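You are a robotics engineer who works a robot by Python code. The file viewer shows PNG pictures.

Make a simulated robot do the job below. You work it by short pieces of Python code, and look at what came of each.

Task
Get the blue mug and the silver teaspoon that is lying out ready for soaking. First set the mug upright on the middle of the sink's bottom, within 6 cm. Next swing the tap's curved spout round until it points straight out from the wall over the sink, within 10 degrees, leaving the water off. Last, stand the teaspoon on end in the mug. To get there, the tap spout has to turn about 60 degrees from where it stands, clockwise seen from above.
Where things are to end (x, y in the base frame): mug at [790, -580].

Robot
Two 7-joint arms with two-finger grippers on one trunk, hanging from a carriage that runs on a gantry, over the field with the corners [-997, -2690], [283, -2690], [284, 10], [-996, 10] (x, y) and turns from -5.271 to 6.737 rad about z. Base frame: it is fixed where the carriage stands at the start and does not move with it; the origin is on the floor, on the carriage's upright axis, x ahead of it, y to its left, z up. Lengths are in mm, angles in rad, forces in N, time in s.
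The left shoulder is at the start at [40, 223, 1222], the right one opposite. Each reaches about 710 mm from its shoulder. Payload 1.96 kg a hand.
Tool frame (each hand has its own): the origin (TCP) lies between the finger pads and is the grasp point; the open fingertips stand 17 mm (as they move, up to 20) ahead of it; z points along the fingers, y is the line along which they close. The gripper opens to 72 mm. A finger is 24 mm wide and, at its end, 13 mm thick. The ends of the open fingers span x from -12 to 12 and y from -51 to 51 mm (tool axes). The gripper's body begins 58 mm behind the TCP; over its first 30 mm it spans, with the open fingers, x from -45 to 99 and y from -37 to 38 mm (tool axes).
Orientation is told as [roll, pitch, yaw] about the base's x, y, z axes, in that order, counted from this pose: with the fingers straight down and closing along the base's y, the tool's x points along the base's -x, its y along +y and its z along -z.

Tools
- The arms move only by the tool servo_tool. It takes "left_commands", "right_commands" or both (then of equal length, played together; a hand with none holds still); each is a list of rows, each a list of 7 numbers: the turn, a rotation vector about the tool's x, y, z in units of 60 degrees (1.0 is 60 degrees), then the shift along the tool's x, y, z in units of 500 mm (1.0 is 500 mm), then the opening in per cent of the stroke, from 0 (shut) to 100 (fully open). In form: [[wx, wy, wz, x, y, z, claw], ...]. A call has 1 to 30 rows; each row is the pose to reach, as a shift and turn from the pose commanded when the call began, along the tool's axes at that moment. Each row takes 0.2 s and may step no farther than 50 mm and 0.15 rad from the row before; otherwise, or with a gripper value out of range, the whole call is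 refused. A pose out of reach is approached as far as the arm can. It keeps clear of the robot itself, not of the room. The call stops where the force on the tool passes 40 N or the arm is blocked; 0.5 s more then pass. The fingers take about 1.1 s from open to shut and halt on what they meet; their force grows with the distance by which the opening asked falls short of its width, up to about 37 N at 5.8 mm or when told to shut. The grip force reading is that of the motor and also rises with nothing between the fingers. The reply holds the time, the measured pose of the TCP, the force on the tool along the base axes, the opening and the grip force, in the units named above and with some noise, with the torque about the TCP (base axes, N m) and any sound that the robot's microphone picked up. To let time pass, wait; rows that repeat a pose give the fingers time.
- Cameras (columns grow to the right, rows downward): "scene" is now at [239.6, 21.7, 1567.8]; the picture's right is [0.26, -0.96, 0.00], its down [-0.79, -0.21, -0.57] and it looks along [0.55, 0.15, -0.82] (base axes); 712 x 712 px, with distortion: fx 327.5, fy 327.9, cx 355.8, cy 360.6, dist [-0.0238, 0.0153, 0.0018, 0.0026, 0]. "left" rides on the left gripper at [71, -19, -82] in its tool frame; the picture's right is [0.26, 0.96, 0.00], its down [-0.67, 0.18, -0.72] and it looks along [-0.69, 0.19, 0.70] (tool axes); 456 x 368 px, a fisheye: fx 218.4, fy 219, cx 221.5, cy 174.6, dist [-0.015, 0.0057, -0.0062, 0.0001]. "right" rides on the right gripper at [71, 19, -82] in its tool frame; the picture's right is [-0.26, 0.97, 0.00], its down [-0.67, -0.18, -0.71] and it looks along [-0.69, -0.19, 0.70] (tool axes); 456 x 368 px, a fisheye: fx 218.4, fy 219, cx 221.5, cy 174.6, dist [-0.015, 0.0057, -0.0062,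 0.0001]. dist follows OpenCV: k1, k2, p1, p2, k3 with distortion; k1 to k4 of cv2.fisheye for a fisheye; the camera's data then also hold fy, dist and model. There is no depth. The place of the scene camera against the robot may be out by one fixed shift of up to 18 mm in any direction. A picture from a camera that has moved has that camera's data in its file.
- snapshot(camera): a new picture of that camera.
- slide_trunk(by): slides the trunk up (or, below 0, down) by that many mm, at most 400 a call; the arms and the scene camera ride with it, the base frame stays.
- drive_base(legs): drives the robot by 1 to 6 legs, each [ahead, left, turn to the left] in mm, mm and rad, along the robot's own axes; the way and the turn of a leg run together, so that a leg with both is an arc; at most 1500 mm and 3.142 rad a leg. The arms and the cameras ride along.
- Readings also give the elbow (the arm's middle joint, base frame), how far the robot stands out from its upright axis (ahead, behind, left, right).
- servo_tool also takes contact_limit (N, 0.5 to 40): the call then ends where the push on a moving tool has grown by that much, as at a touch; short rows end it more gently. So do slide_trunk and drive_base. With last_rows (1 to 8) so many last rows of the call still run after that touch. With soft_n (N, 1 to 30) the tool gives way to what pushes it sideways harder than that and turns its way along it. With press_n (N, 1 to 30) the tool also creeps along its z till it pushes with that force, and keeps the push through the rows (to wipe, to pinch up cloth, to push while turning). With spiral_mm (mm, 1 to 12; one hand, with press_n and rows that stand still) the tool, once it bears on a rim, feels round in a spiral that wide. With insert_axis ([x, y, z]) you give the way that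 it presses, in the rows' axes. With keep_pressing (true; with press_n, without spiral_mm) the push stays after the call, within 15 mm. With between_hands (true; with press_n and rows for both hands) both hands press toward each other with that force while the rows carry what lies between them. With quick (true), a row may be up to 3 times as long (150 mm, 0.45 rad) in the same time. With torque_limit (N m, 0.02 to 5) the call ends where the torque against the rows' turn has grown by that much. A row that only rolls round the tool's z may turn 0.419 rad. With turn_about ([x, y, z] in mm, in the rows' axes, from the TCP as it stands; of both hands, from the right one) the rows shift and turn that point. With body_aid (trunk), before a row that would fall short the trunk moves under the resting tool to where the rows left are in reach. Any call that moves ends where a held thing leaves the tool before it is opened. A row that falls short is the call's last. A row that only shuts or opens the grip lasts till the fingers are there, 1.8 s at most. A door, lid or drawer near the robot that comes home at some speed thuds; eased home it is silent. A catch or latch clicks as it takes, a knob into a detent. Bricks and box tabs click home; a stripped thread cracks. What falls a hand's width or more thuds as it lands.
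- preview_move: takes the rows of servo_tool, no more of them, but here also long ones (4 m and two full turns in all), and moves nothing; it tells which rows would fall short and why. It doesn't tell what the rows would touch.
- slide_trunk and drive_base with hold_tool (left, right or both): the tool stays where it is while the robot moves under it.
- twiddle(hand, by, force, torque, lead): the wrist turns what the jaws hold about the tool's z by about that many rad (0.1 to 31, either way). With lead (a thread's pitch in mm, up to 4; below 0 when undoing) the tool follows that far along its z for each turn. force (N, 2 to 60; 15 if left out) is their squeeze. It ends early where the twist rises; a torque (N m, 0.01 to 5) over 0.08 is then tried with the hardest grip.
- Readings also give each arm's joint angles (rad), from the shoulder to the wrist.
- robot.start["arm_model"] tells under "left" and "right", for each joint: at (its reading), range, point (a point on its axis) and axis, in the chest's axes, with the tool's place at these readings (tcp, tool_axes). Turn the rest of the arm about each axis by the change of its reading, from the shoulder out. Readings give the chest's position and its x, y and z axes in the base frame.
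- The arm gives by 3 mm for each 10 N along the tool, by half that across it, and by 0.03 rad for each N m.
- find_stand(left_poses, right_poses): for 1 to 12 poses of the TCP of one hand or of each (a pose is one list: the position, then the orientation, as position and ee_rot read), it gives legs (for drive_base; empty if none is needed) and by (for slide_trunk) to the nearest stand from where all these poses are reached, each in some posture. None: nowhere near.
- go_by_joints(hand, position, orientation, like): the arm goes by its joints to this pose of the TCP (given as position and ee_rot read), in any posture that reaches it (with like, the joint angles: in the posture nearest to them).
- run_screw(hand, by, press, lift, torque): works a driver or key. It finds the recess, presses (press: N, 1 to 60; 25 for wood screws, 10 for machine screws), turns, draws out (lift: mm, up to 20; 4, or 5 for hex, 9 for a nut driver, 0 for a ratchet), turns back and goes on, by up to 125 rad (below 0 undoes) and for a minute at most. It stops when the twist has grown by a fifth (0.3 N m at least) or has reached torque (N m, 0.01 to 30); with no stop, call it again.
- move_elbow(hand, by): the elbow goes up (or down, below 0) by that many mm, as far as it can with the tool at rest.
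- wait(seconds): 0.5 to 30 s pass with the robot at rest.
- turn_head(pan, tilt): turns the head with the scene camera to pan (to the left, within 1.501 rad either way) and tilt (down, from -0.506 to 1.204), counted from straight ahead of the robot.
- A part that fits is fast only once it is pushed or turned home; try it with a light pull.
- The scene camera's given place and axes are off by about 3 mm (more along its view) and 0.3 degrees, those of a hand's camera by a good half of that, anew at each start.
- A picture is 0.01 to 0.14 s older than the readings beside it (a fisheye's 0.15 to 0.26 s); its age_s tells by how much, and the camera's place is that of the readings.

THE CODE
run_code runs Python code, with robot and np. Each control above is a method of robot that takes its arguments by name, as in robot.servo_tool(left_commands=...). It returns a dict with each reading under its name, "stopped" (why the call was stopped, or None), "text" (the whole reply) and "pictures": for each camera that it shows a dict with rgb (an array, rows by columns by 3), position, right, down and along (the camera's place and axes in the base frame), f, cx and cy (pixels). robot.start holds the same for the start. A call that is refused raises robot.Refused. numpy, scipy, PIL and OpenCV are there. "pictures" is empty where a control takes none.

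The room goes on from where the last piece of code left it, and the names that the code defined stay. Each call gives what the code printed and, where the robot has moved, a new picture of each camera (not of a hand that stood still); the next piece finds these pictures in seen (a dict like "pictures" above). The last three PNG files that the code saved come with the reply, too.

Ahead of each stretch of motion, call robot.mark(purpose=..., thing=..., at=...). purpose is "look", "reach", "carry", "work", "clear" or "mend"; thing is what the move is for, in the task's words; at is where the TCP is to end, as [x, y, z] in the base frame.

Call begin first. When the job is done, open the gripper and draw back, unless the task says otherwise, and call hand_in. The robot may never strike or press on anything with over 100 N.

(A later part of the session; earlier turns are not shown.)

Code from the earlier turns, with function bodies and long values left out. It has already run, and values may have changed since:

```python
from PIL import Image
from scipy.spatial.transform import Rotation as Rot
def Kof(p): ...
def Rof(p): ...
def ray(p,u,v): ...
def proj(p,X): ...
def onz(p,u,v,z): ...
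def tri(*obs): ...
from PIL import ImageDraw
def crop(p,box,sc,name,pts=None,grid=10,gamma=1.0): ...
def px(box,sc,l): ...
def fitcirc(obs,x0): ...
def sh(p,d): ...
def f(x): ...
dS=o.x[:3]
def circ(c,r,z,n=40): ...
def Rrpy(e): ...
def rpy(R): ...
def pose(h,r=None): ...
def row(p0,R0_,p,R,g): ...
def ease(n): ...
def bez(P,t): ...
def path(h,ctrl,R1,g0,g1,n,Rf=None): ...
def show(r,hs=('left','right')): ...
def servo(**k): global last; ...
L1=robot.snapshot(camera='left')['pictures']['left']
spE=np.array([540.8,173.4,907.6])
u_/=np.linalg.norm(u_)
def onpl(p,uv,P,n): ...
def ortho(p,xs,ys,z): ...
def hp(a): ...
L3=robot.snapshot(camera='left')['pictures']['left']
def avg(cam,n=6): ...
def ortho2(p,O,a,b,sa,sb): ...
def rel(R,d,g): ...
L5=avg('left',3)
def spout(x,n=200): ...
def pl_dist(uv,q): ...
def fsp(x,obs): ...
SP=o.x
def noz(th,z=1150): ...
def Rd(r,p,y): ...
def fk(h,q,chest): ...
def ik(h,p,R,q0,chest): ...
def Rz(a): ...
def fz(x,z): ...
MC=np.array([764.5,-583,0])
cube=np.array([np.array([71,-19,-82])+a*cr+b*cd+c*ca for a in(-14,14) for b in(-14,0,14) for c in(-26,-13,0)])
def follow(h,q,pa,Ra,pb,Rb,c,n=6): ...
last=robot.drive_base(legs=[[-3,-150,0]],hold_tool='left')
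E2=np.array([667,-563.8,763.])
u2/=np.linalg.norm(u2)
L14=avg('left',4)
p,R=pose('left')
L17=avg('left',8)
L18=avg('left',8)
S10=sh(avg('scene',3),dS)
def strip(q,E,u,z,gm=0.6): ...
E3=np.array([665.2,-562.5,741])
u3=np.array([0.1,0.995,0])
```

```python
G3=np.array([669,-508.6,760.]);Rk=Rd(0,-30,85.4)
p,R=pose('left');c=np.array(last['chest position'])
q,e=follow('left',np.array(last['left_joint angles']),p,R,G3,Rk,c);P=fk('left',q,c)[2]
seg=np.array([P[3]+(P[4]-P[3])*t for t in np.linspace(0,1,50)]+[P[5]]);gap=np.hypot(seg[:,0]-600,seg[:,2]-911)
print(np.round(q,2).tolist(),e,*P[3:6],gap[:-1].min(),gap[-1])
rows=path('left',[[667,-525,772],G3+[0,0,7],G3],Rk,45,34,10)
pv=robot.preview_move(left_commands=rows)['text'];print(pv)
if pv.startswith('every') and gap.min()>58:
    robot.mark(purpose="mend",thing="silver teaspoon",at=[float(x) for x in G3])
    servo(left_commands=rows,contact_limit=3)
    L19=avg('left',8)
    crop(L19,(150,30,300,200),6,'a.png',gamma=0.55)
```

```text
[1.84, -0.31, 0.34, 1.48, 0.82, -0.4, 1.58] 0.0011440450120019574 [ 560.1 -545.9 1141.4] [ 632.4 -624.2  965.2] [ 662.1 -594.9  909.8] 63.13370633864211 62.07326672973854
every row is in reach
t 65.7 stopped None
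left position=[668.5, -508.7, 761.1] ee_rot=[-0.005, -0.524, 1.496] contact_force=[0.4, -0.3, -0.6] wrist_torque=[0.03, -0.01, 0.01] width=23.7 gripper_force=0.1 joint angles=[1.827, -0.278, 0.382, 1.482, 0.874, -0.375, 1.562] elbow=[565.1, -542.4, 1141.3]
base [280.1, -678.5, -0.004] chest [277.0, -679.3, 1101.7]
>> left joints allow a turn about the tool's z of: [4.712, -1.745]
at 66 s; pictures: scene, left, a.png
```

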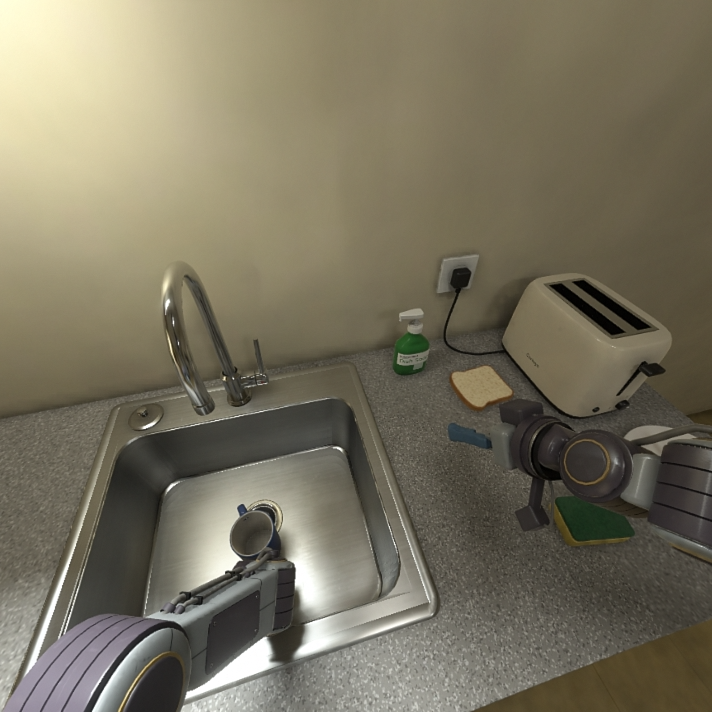

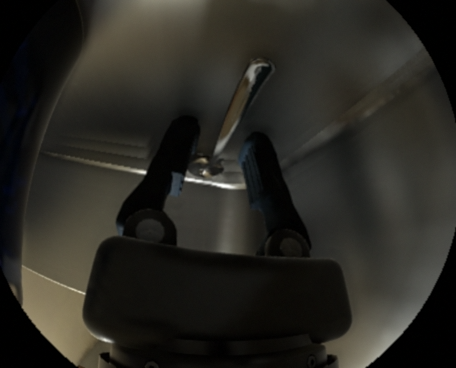

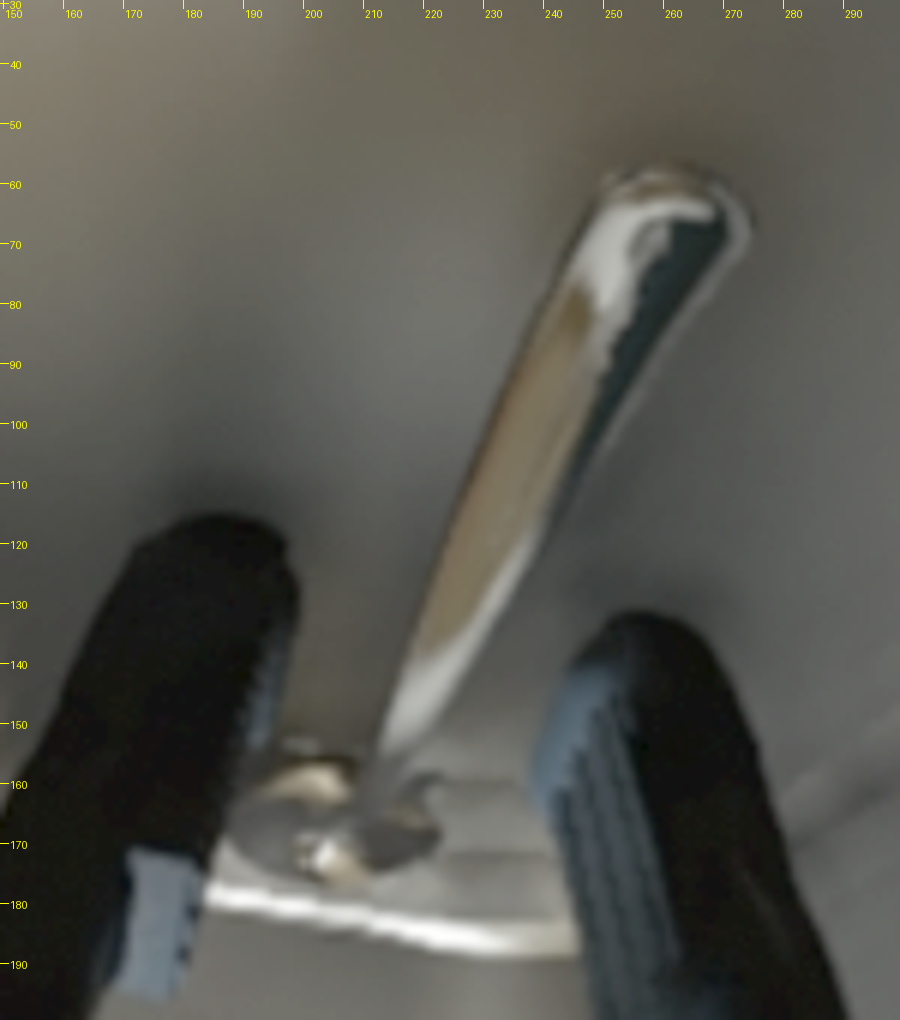

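```python
p,R=pose('left')
for nm,obs in(('end',[(L18,233,109),(L19,263.5,58)]),('end3',[(L18,233,109),(L19,263.5,58),(S10,256,609)]),('junc',[(L18,178.5,212),(L19,212.5,162)]),('bowlR',[(L18,186,223),(L19,223,168)])):
    X,e=tri(*obs);print(nm,X,R.T@(X-p),np.round(e,1))
for z in(741,751):print(onz(L19,204,177.5,z))
ims=[np.array(Image.fromarray((255*(q['rgb']/255.)**g).astype(np.uint8)).crop((180,140,235,190)).resize((660,600),Image.BICUBIC)) for q,g in((L3,.8),(L19,.6))]
Image.fromarray(np.hstack(ims)).save('a.png')
```

```text
end [ 665.9 -562.7  742.5] [ 56.1  -1.5 -10.9] [0.5 0.5]
end3 [ 666.5 -566.4  746.6] [ 57.2  -2.4 -16.3] [1.6 1.  1.9]
junc [ 671.4 -470.9  750.6] [-27.6   0.1  28. ] [0.1 0.1]
bowlR [ 661.4 -453.7  748.4] [-40.6  11.4  38.1] [0.2 0.2]
[ 672.1 -383.6  741. ]
[ 673.6 -424.6  751. ]
at 66 s; pictures: a.png
```

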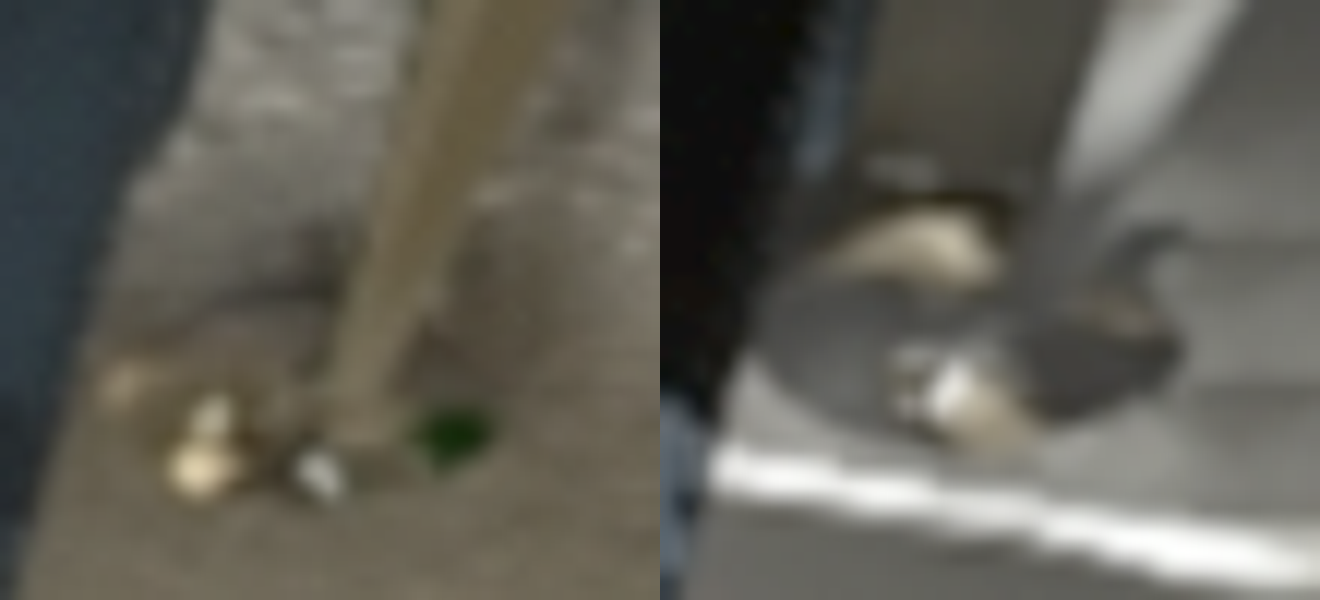

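```python
robot.mark(purpose="mend",thing="silver teaspoon",at=[float(x) for x in pose('left')[0]])
gq=4.5
servo(left_commands=[[0,0,0,0,0,0,gq]])
L20=avg('left',8);gripL=pose('left')
crop(L20,(150,30,300,200),6,'a.png',gamma=0.55)
```

```text
t 66.5 stopped None
left position=[668.4, -508.8, 761.0] ee_rot=[-0.005, -0.524, 1.496] contact_force=[0.1, 0.3, 0.4] wrist_torque=[-0.01, -0.02, 0.03] width=7.0 gripper_force=12.5 joint angles=[1.827, -0.278, 0.38, 1.482, 0.874, -0.375, 1.562] elbow=[565.1, -542.4, 1141.3]
base [280.1, -678.5, -0.004] chest [276.9, -679.3, 1101.7]
>> left joints allow a turn about the tool's z of: [4.712, -1.745]
at 67 s; pictures: scene, left, a.png
```

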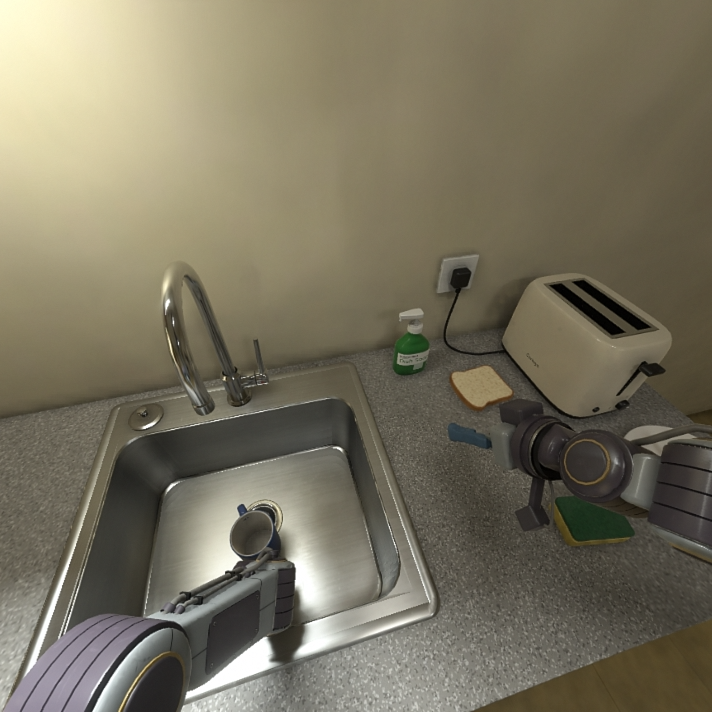

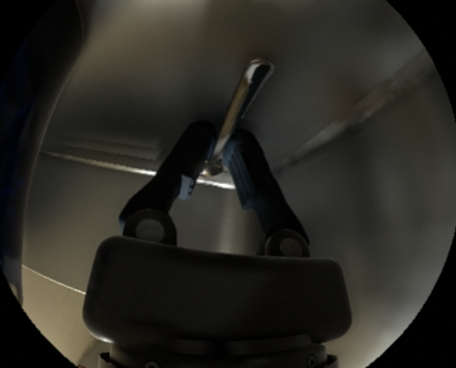

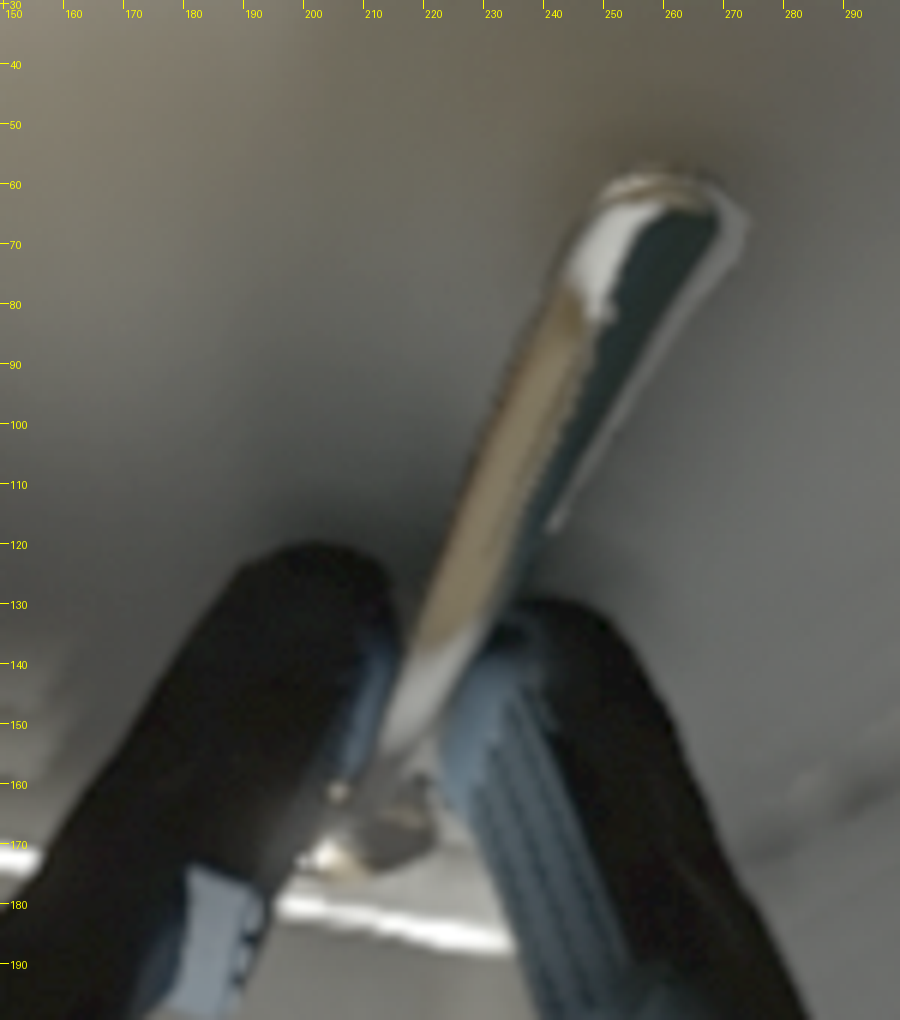

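```python
p0,Ra=pose('left');tipT=Ra.T@(np.array([673.6,-427,750])-p0);endT=Ra.T@(np.array([665.9,-562.7,742])-p0);print(tipT,endT)
Rq=Rd(0,50,100);rv=Rot.from_matrix(Ra.T@Rq).as_rotvec();print('tip offset',Rq@tipT)
pe=np.array([762.5,-582.5,937])
rows=[];tips=[]
for t in ease(27):
    tr=np.clip((t-0.05)/0.9,0,1);tr=0.6*tr+0.4*(3*tr**2-2*tr**3)
    P_=bez([p0,[669,-508,880],[680,-515,985],pe],t);R_=Ra@Rot.from_rotvec(rv*tr).as_matrix()
    rows.append(row(p0,Ra,P_,R_,gq));T=P_+R_@tipT;W=P_+cube@R_.T
    tips.append([np.hypot(*(T[:2]-MC[:2])),T[2],np.hypot(*(W[:,:2]-MC[:2]).T).min(),W[:,2].min(),W[:,2].max()])
print(np.array(tips)[::2])
pv=robot.preview_move(left_commands=rows+[row(p0,Ra,pe-[0,0,112],Rq,gq)])['text'];print(pv)
T=np.array(tips);ok=all((T[:,0]>65)|(T[:,1]>846)) and all((T[:,2]>52)|(T[:,3]>846));print(ok)
if ok and pv.startswith('every'):
    robot.mark(purpose="carry",thing="silver teaspoon",at=[762.5,-582.5,833])
    servo(left_commands=rows)
    L21=avg('left',6);S11=sh(avg('scene',4),dS);p,R=pose('left')
    Mm=np.r_[circ(MC,37.3,835),circ(MC,33,747),[p+R@tipT,p+R@endT]]
    crop(L21,(130,40,320,240),5,'a.png',proj(L21,Mm),gamma=0.7)
    crop(S11,(180,460,300,580),8,'b.png',proj(S11,Mm),gamma=0.8)
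```

```text
[-65.5   1.2  50.5] [ 56.2  -1.6 -10.5]
tip offset [ -1.7   3.1 -82.6]
[[ 180.6  755.5   75.7  786.8  824.2]
 [ 180.4  770.8   75.2  804.1  841.6]
 [ 179.5  786.8   73.   833.   871.4]
 [ 177.   803.9   69.3  868.8  908.3]
 [ 171.7  820.5   63.7  909.1  949.2]
 [ 162.2  835.3   56.3  950.5  990.3]
 [ 147.9  847.8   46.4  988.7 1027. ]
 [ 128.8  857.6   34.1 1019.1 1056.4]
 [ 106.1  864.3   25.8 1040.  1075.9]
 [  81.4  867.6   23.9 1051.2 1085.3]
 [  56.8  867.3   26.3 1054.3 1086.4]
 [  34.2  863.9   20.2 1051.4 1082.5]
 [  16.4  859.    10.5 1045.2 1077.6]
 [   5.2  854.4    6.5 1040.6 1073. ]]
every row is in reach
True
t 72.5 stopped None
left position=[763.8, -581.3, 935.8] ee_rot=[0.009, 0.865, 1.753] contact_force=[0.6, 0.2, -0.5] wrist_torque=[-0.02, -0.01, 0.02] width=7.0 gripper_force=36.4 joint angles=[1.948, 0.637, 0.846, 1.511, 0.166, -0.627, 1.484] elbow=[530.4, -317.2, 1168.5]
base [280.1, -678.5, -0.004] chest [275.9, -679.8, 1102.4]
>> left joints allow a turn about the tool's z of: [5.411, -2.094]
at 73 s; pictures: scene, left, a.png, b.png
```

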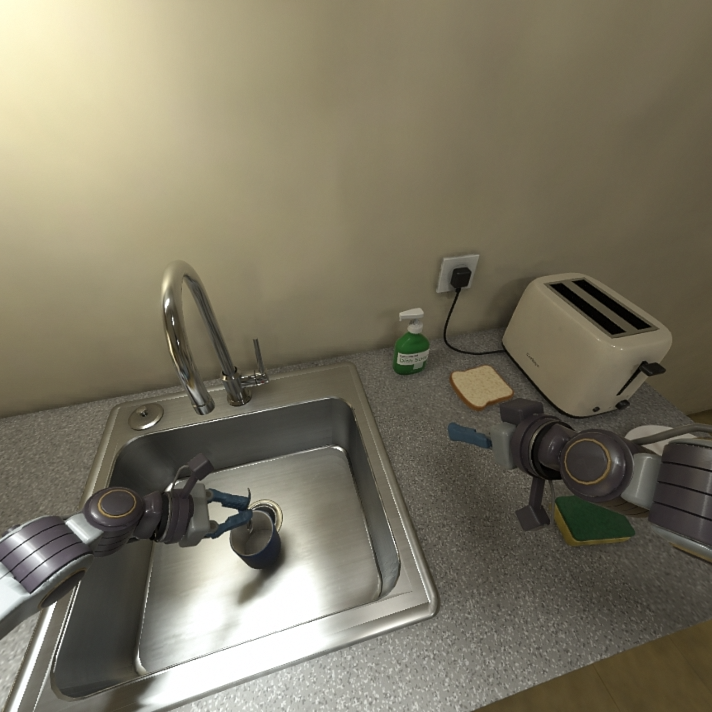

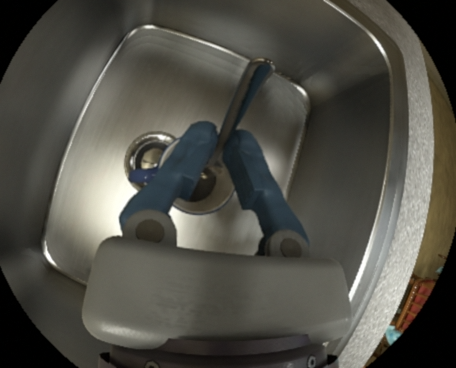

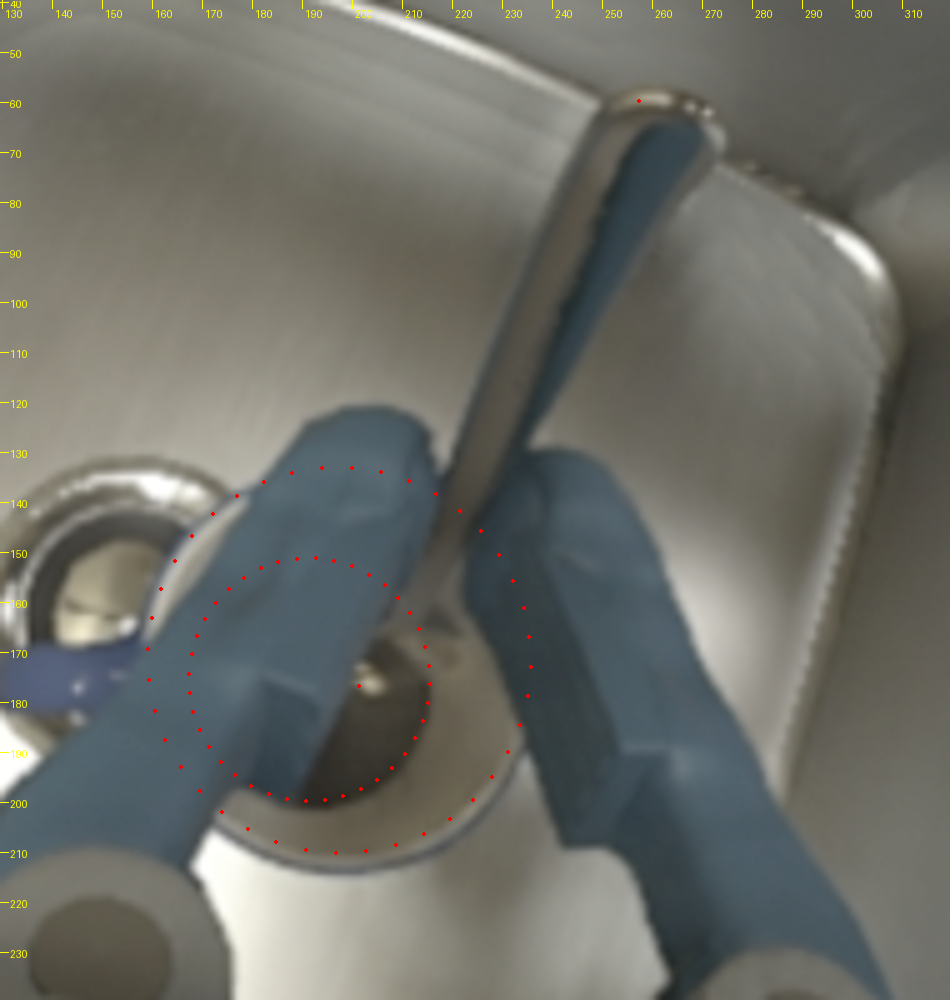

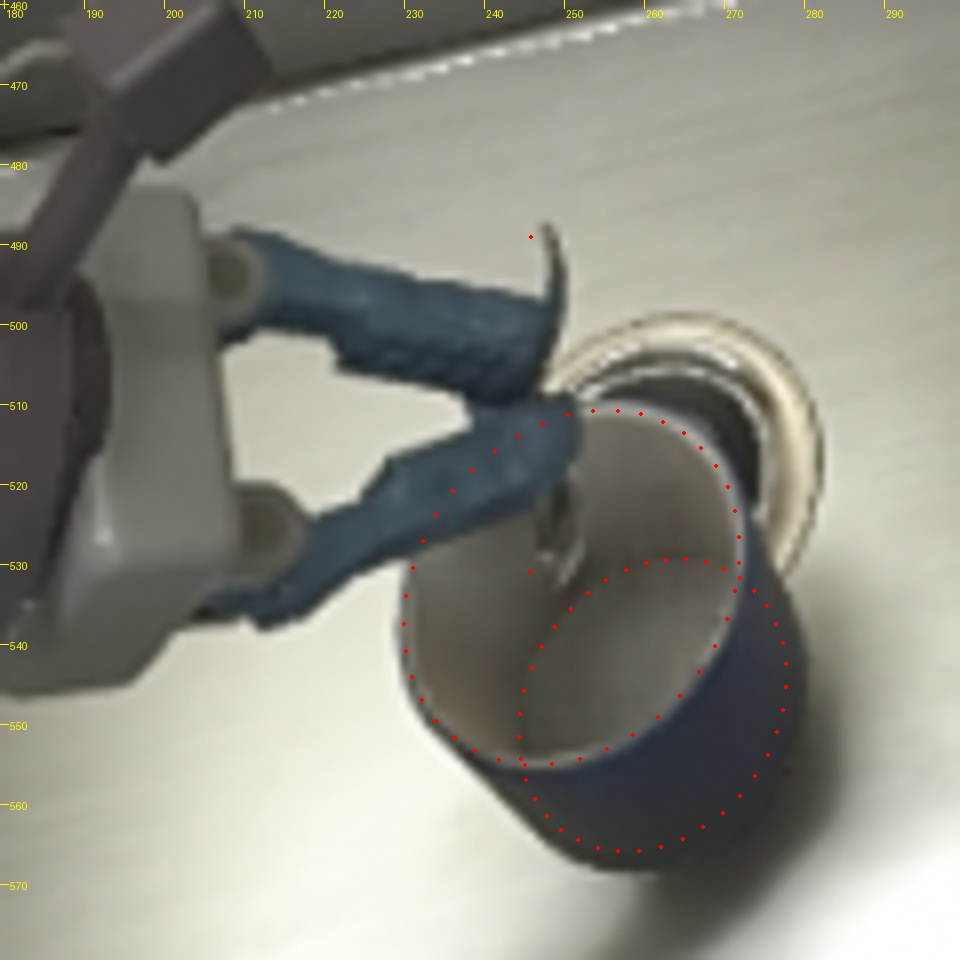

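```python
robot.mark(purpose="carry",thing="silver teaspoon",at=[762.5,-581,832])
servo(left_commands=path('left',[[762.5,-581,850],[762.5,-581,831.5]],None,gq,gq,8))
if not last['stopped'] and abs(last['left_contact_force'][2])<4:
    robot.mark(purpose="clear",thing="silver teaspoon",at=[762.5,-581,832])
    servo(left_commands=[[0,0,0,0,0,0,23]])
L22=avg('left',6);S12=sh(avg('scene',4),dS)
crop(L22,(110,20,330,260),4,'a.png',gamma=0.7)
crop(S12,(190,470,310,590),8,'b.png',gamma=0.8)
```

```text
t 74.6 stopped None
left position=[762.5, -583.5, 830.0] ee_rot=[0.007, 0.865, 1.749] contact_force=[-0.4, 0.9, 0.9] wrist_torque=[0.02, 0.01, -0.01] width=7.0 gripper_force=35.8 joint angles=[1.667, 0.562, 0.819, 1.354, 0.024, -0.562, 1.377] elbow=[550.1, -334.8, 1104.8]
base [280.1, -678.5, -0.004] chest [275.9, -679.8, 1102.4]
>> left joints allow a turn about the tool's z of: [5.411, -2.618]
t 75.4 stopped None
left position=[762.5, -583.5, 829.8] ee_rot=[0.007, 0.865, 1.749] contact_force=[-0.4, -0.2, -0.3] wrist_torque=[0.0, -0.02, 0.02] width=17.0 gripper_force=0.0 joint angles=[1.667, 0.562, 0.817, 1.354, 0.024, -0.562, 1.377] elbow=[550.1, -334.8, 1104.8]
base [280.1, -678.5, -0.004] chest [276.0, -679.8, 1102.4]
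>> left joints allow a turn about the tool's z of: [5.411, -2.618]
at 75 s; pictures: scene, left, a.png, b.png
```

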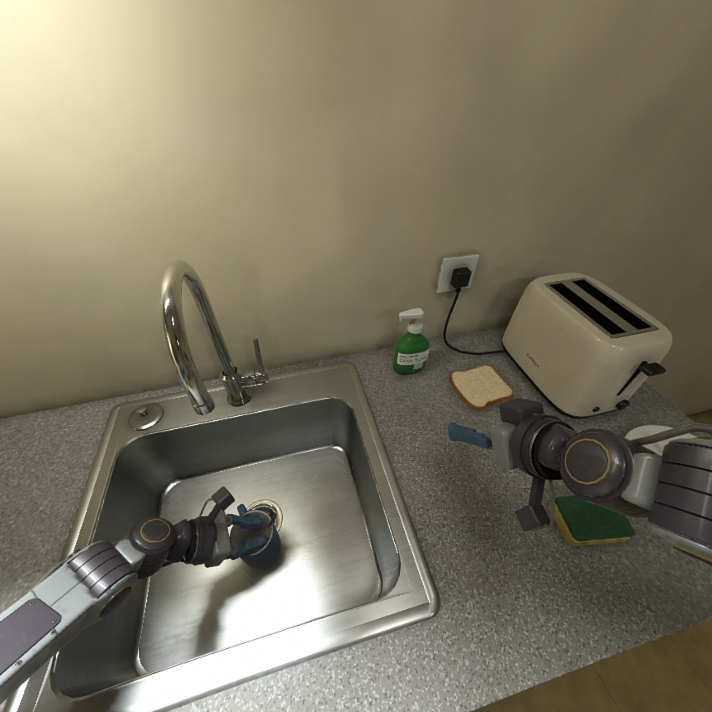

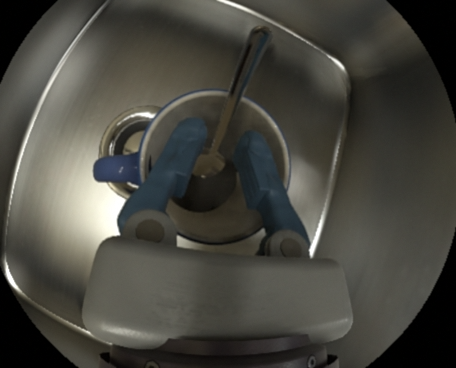

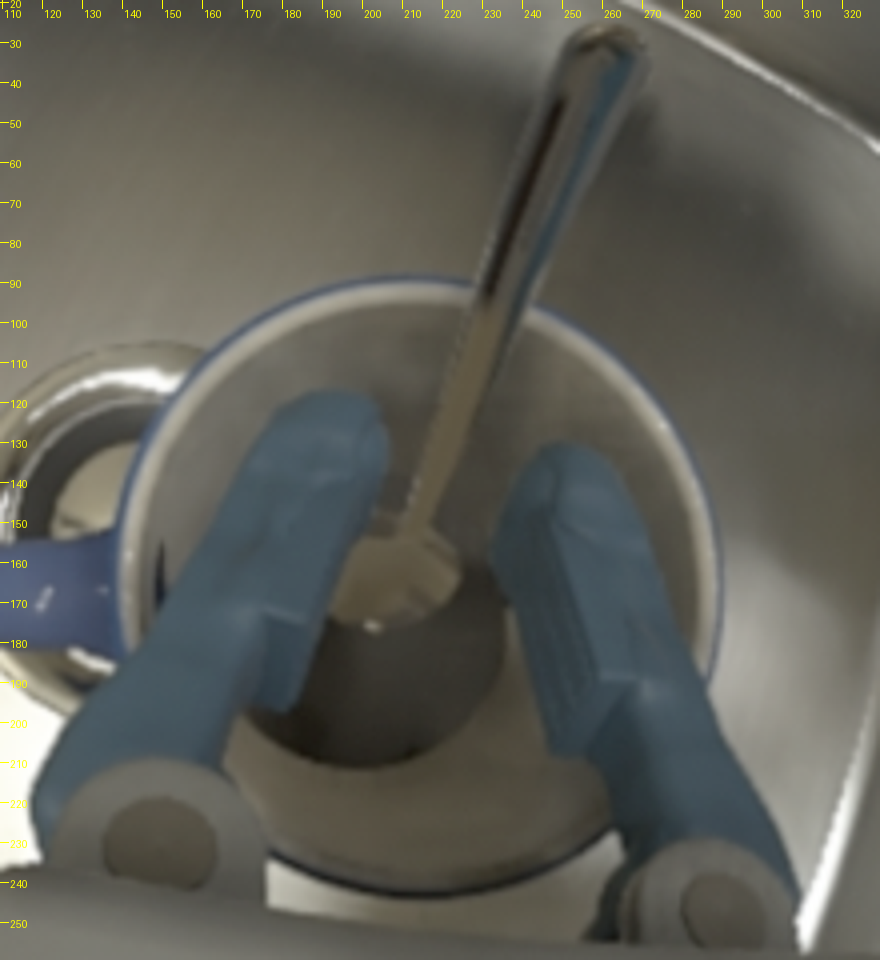

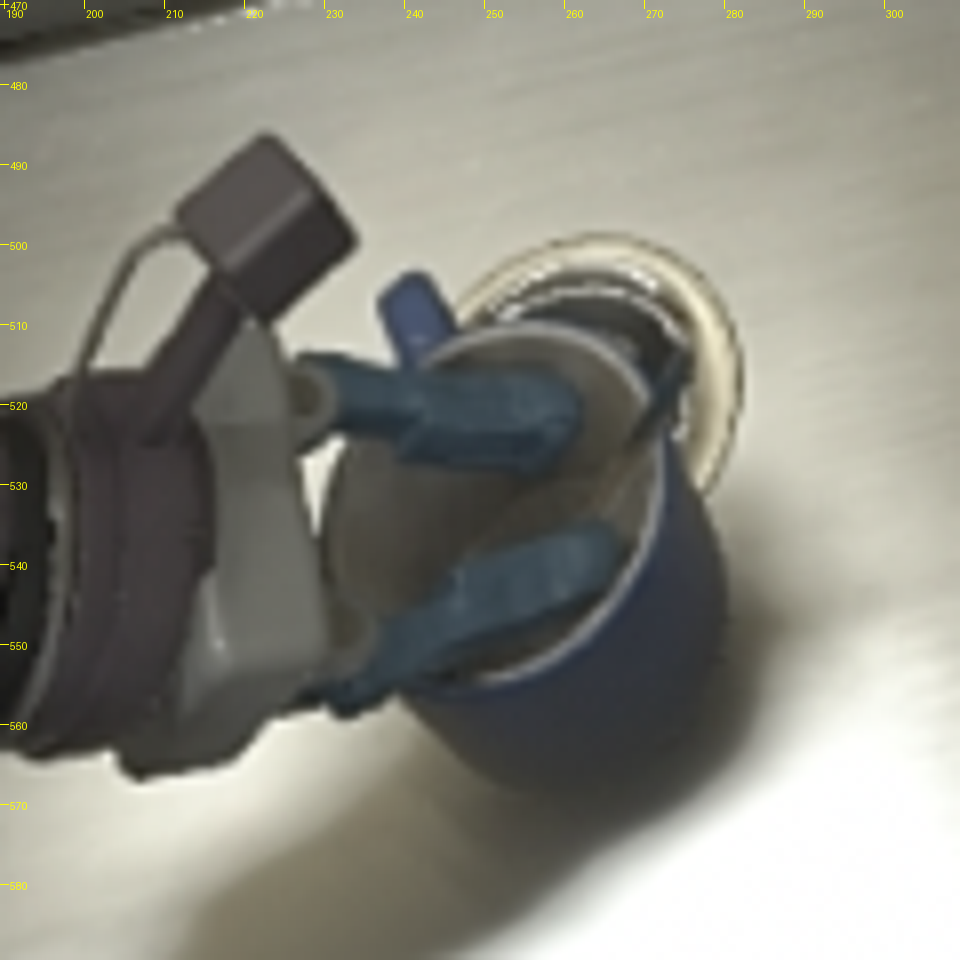

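```python
p0,Ra=pose('left');pe=np.array([700,-475,1020.]);Re=Rd(0,30,95);rv=Rot.from_matrix(Ra.T@Re).as_rotvec()
rows=[]
for t in ease(10):
    P_=bez([p0,[757,-552,925],pe],t);rows.append(row(p0,Ra,P_,Ra@Rot.from_rotvec(rv*t*t).as_matrix(),23+77*np.clip((P_[2]-870)/110,0,1)))
pv=robot.preview_move(left_commands=rows)['text'];print(pv)
if pv.startswith('every'):
    robot.mark(purpose="clear",thing="silver teaspoon",at=[float(x) for x in pe])
    servo(left_commands=rows)
    S13=sh(avg('scene',6),dS);L23=avg('left',6)
    crop(S13,(205,480,305,590),8,'a.png',proj(S13,np.r_[circ(MC,37.3,835),circ(MC,35,741)]),gamma=0.8)
    crop(S13,(130,240,310,430),5,'b.png',proj(S13,spout([*SP[:2],np.pi,*SP[3:]])[::12]),gamma=0.8)
    print('lever top expected',proj(S13,[1025.1,-649.5,1065.2]),'mug off target',np.hypot(MC[0]-790,MC[1]+580))
```

```text
every row is in reach
t 78.0 stopped None
left position=[699.2, -473.0, 1020.8] ee_rot=[0.0, 0.528, 1.658] contact_force=[-0.4, 0.3, 0.4] wrist_torque=[-0.01, -0.03, -0.01] width=72.0 gripper_force=0.0 joint angles=[2.536, 0.717, 0.553, 1.714, 0.567, -0.888, 1.297] elbow=[457.8, -299.2, 1257.3]
base [280.1, -678.5, -0.004] chest [276.0, -679.9, 1102.4]
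>> left joints allow a turn about the tool's z of: [5.236, -1.92]
lever top expected [[254.9 337.8]] mug off target 25.675864152935535
at 78 s; pictures: scene, left, a.png, b.png
```

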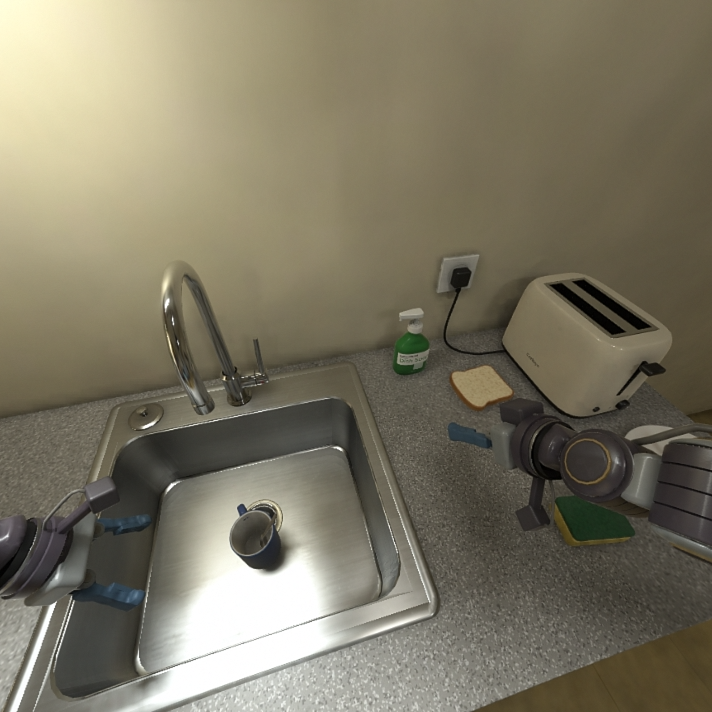

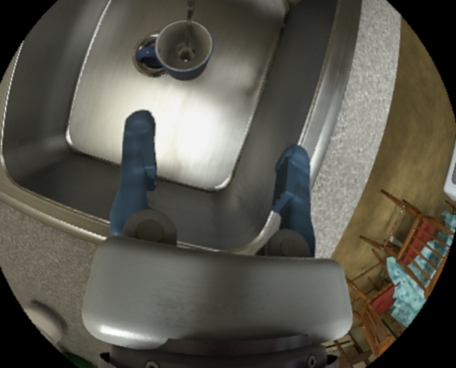

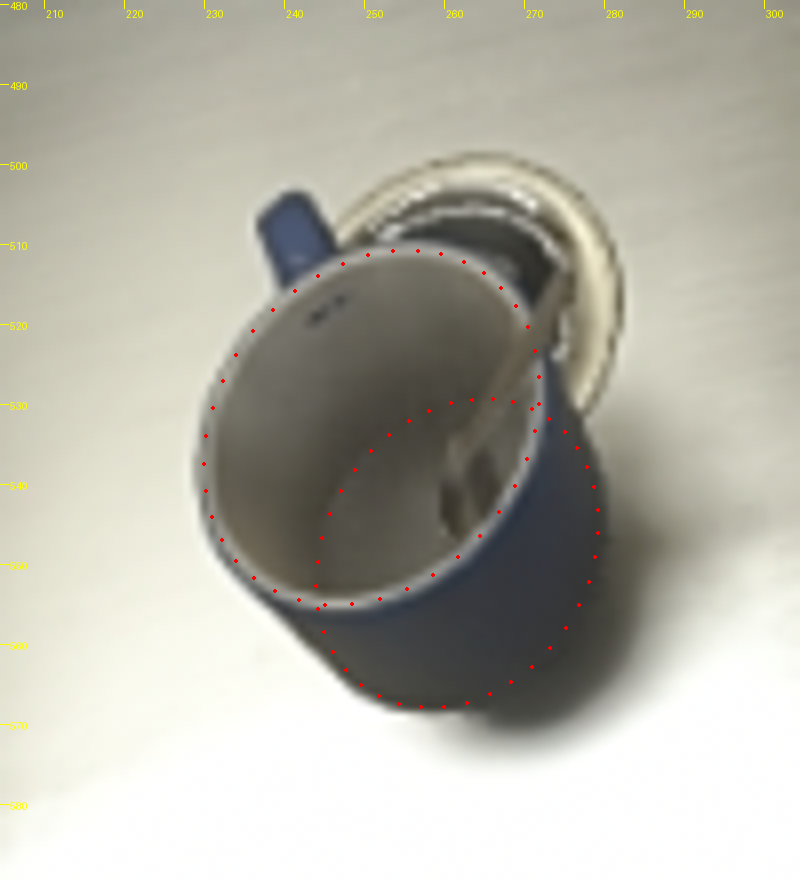

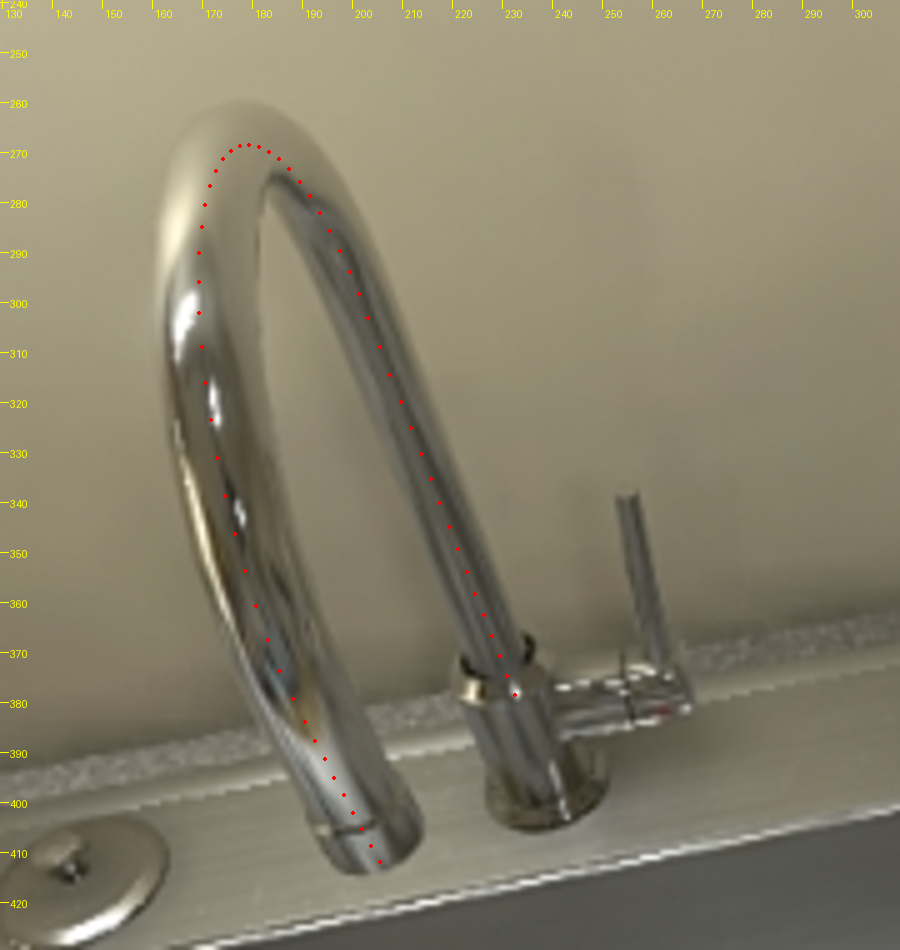

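Request:
hand_in()

```text
Handed in.
```

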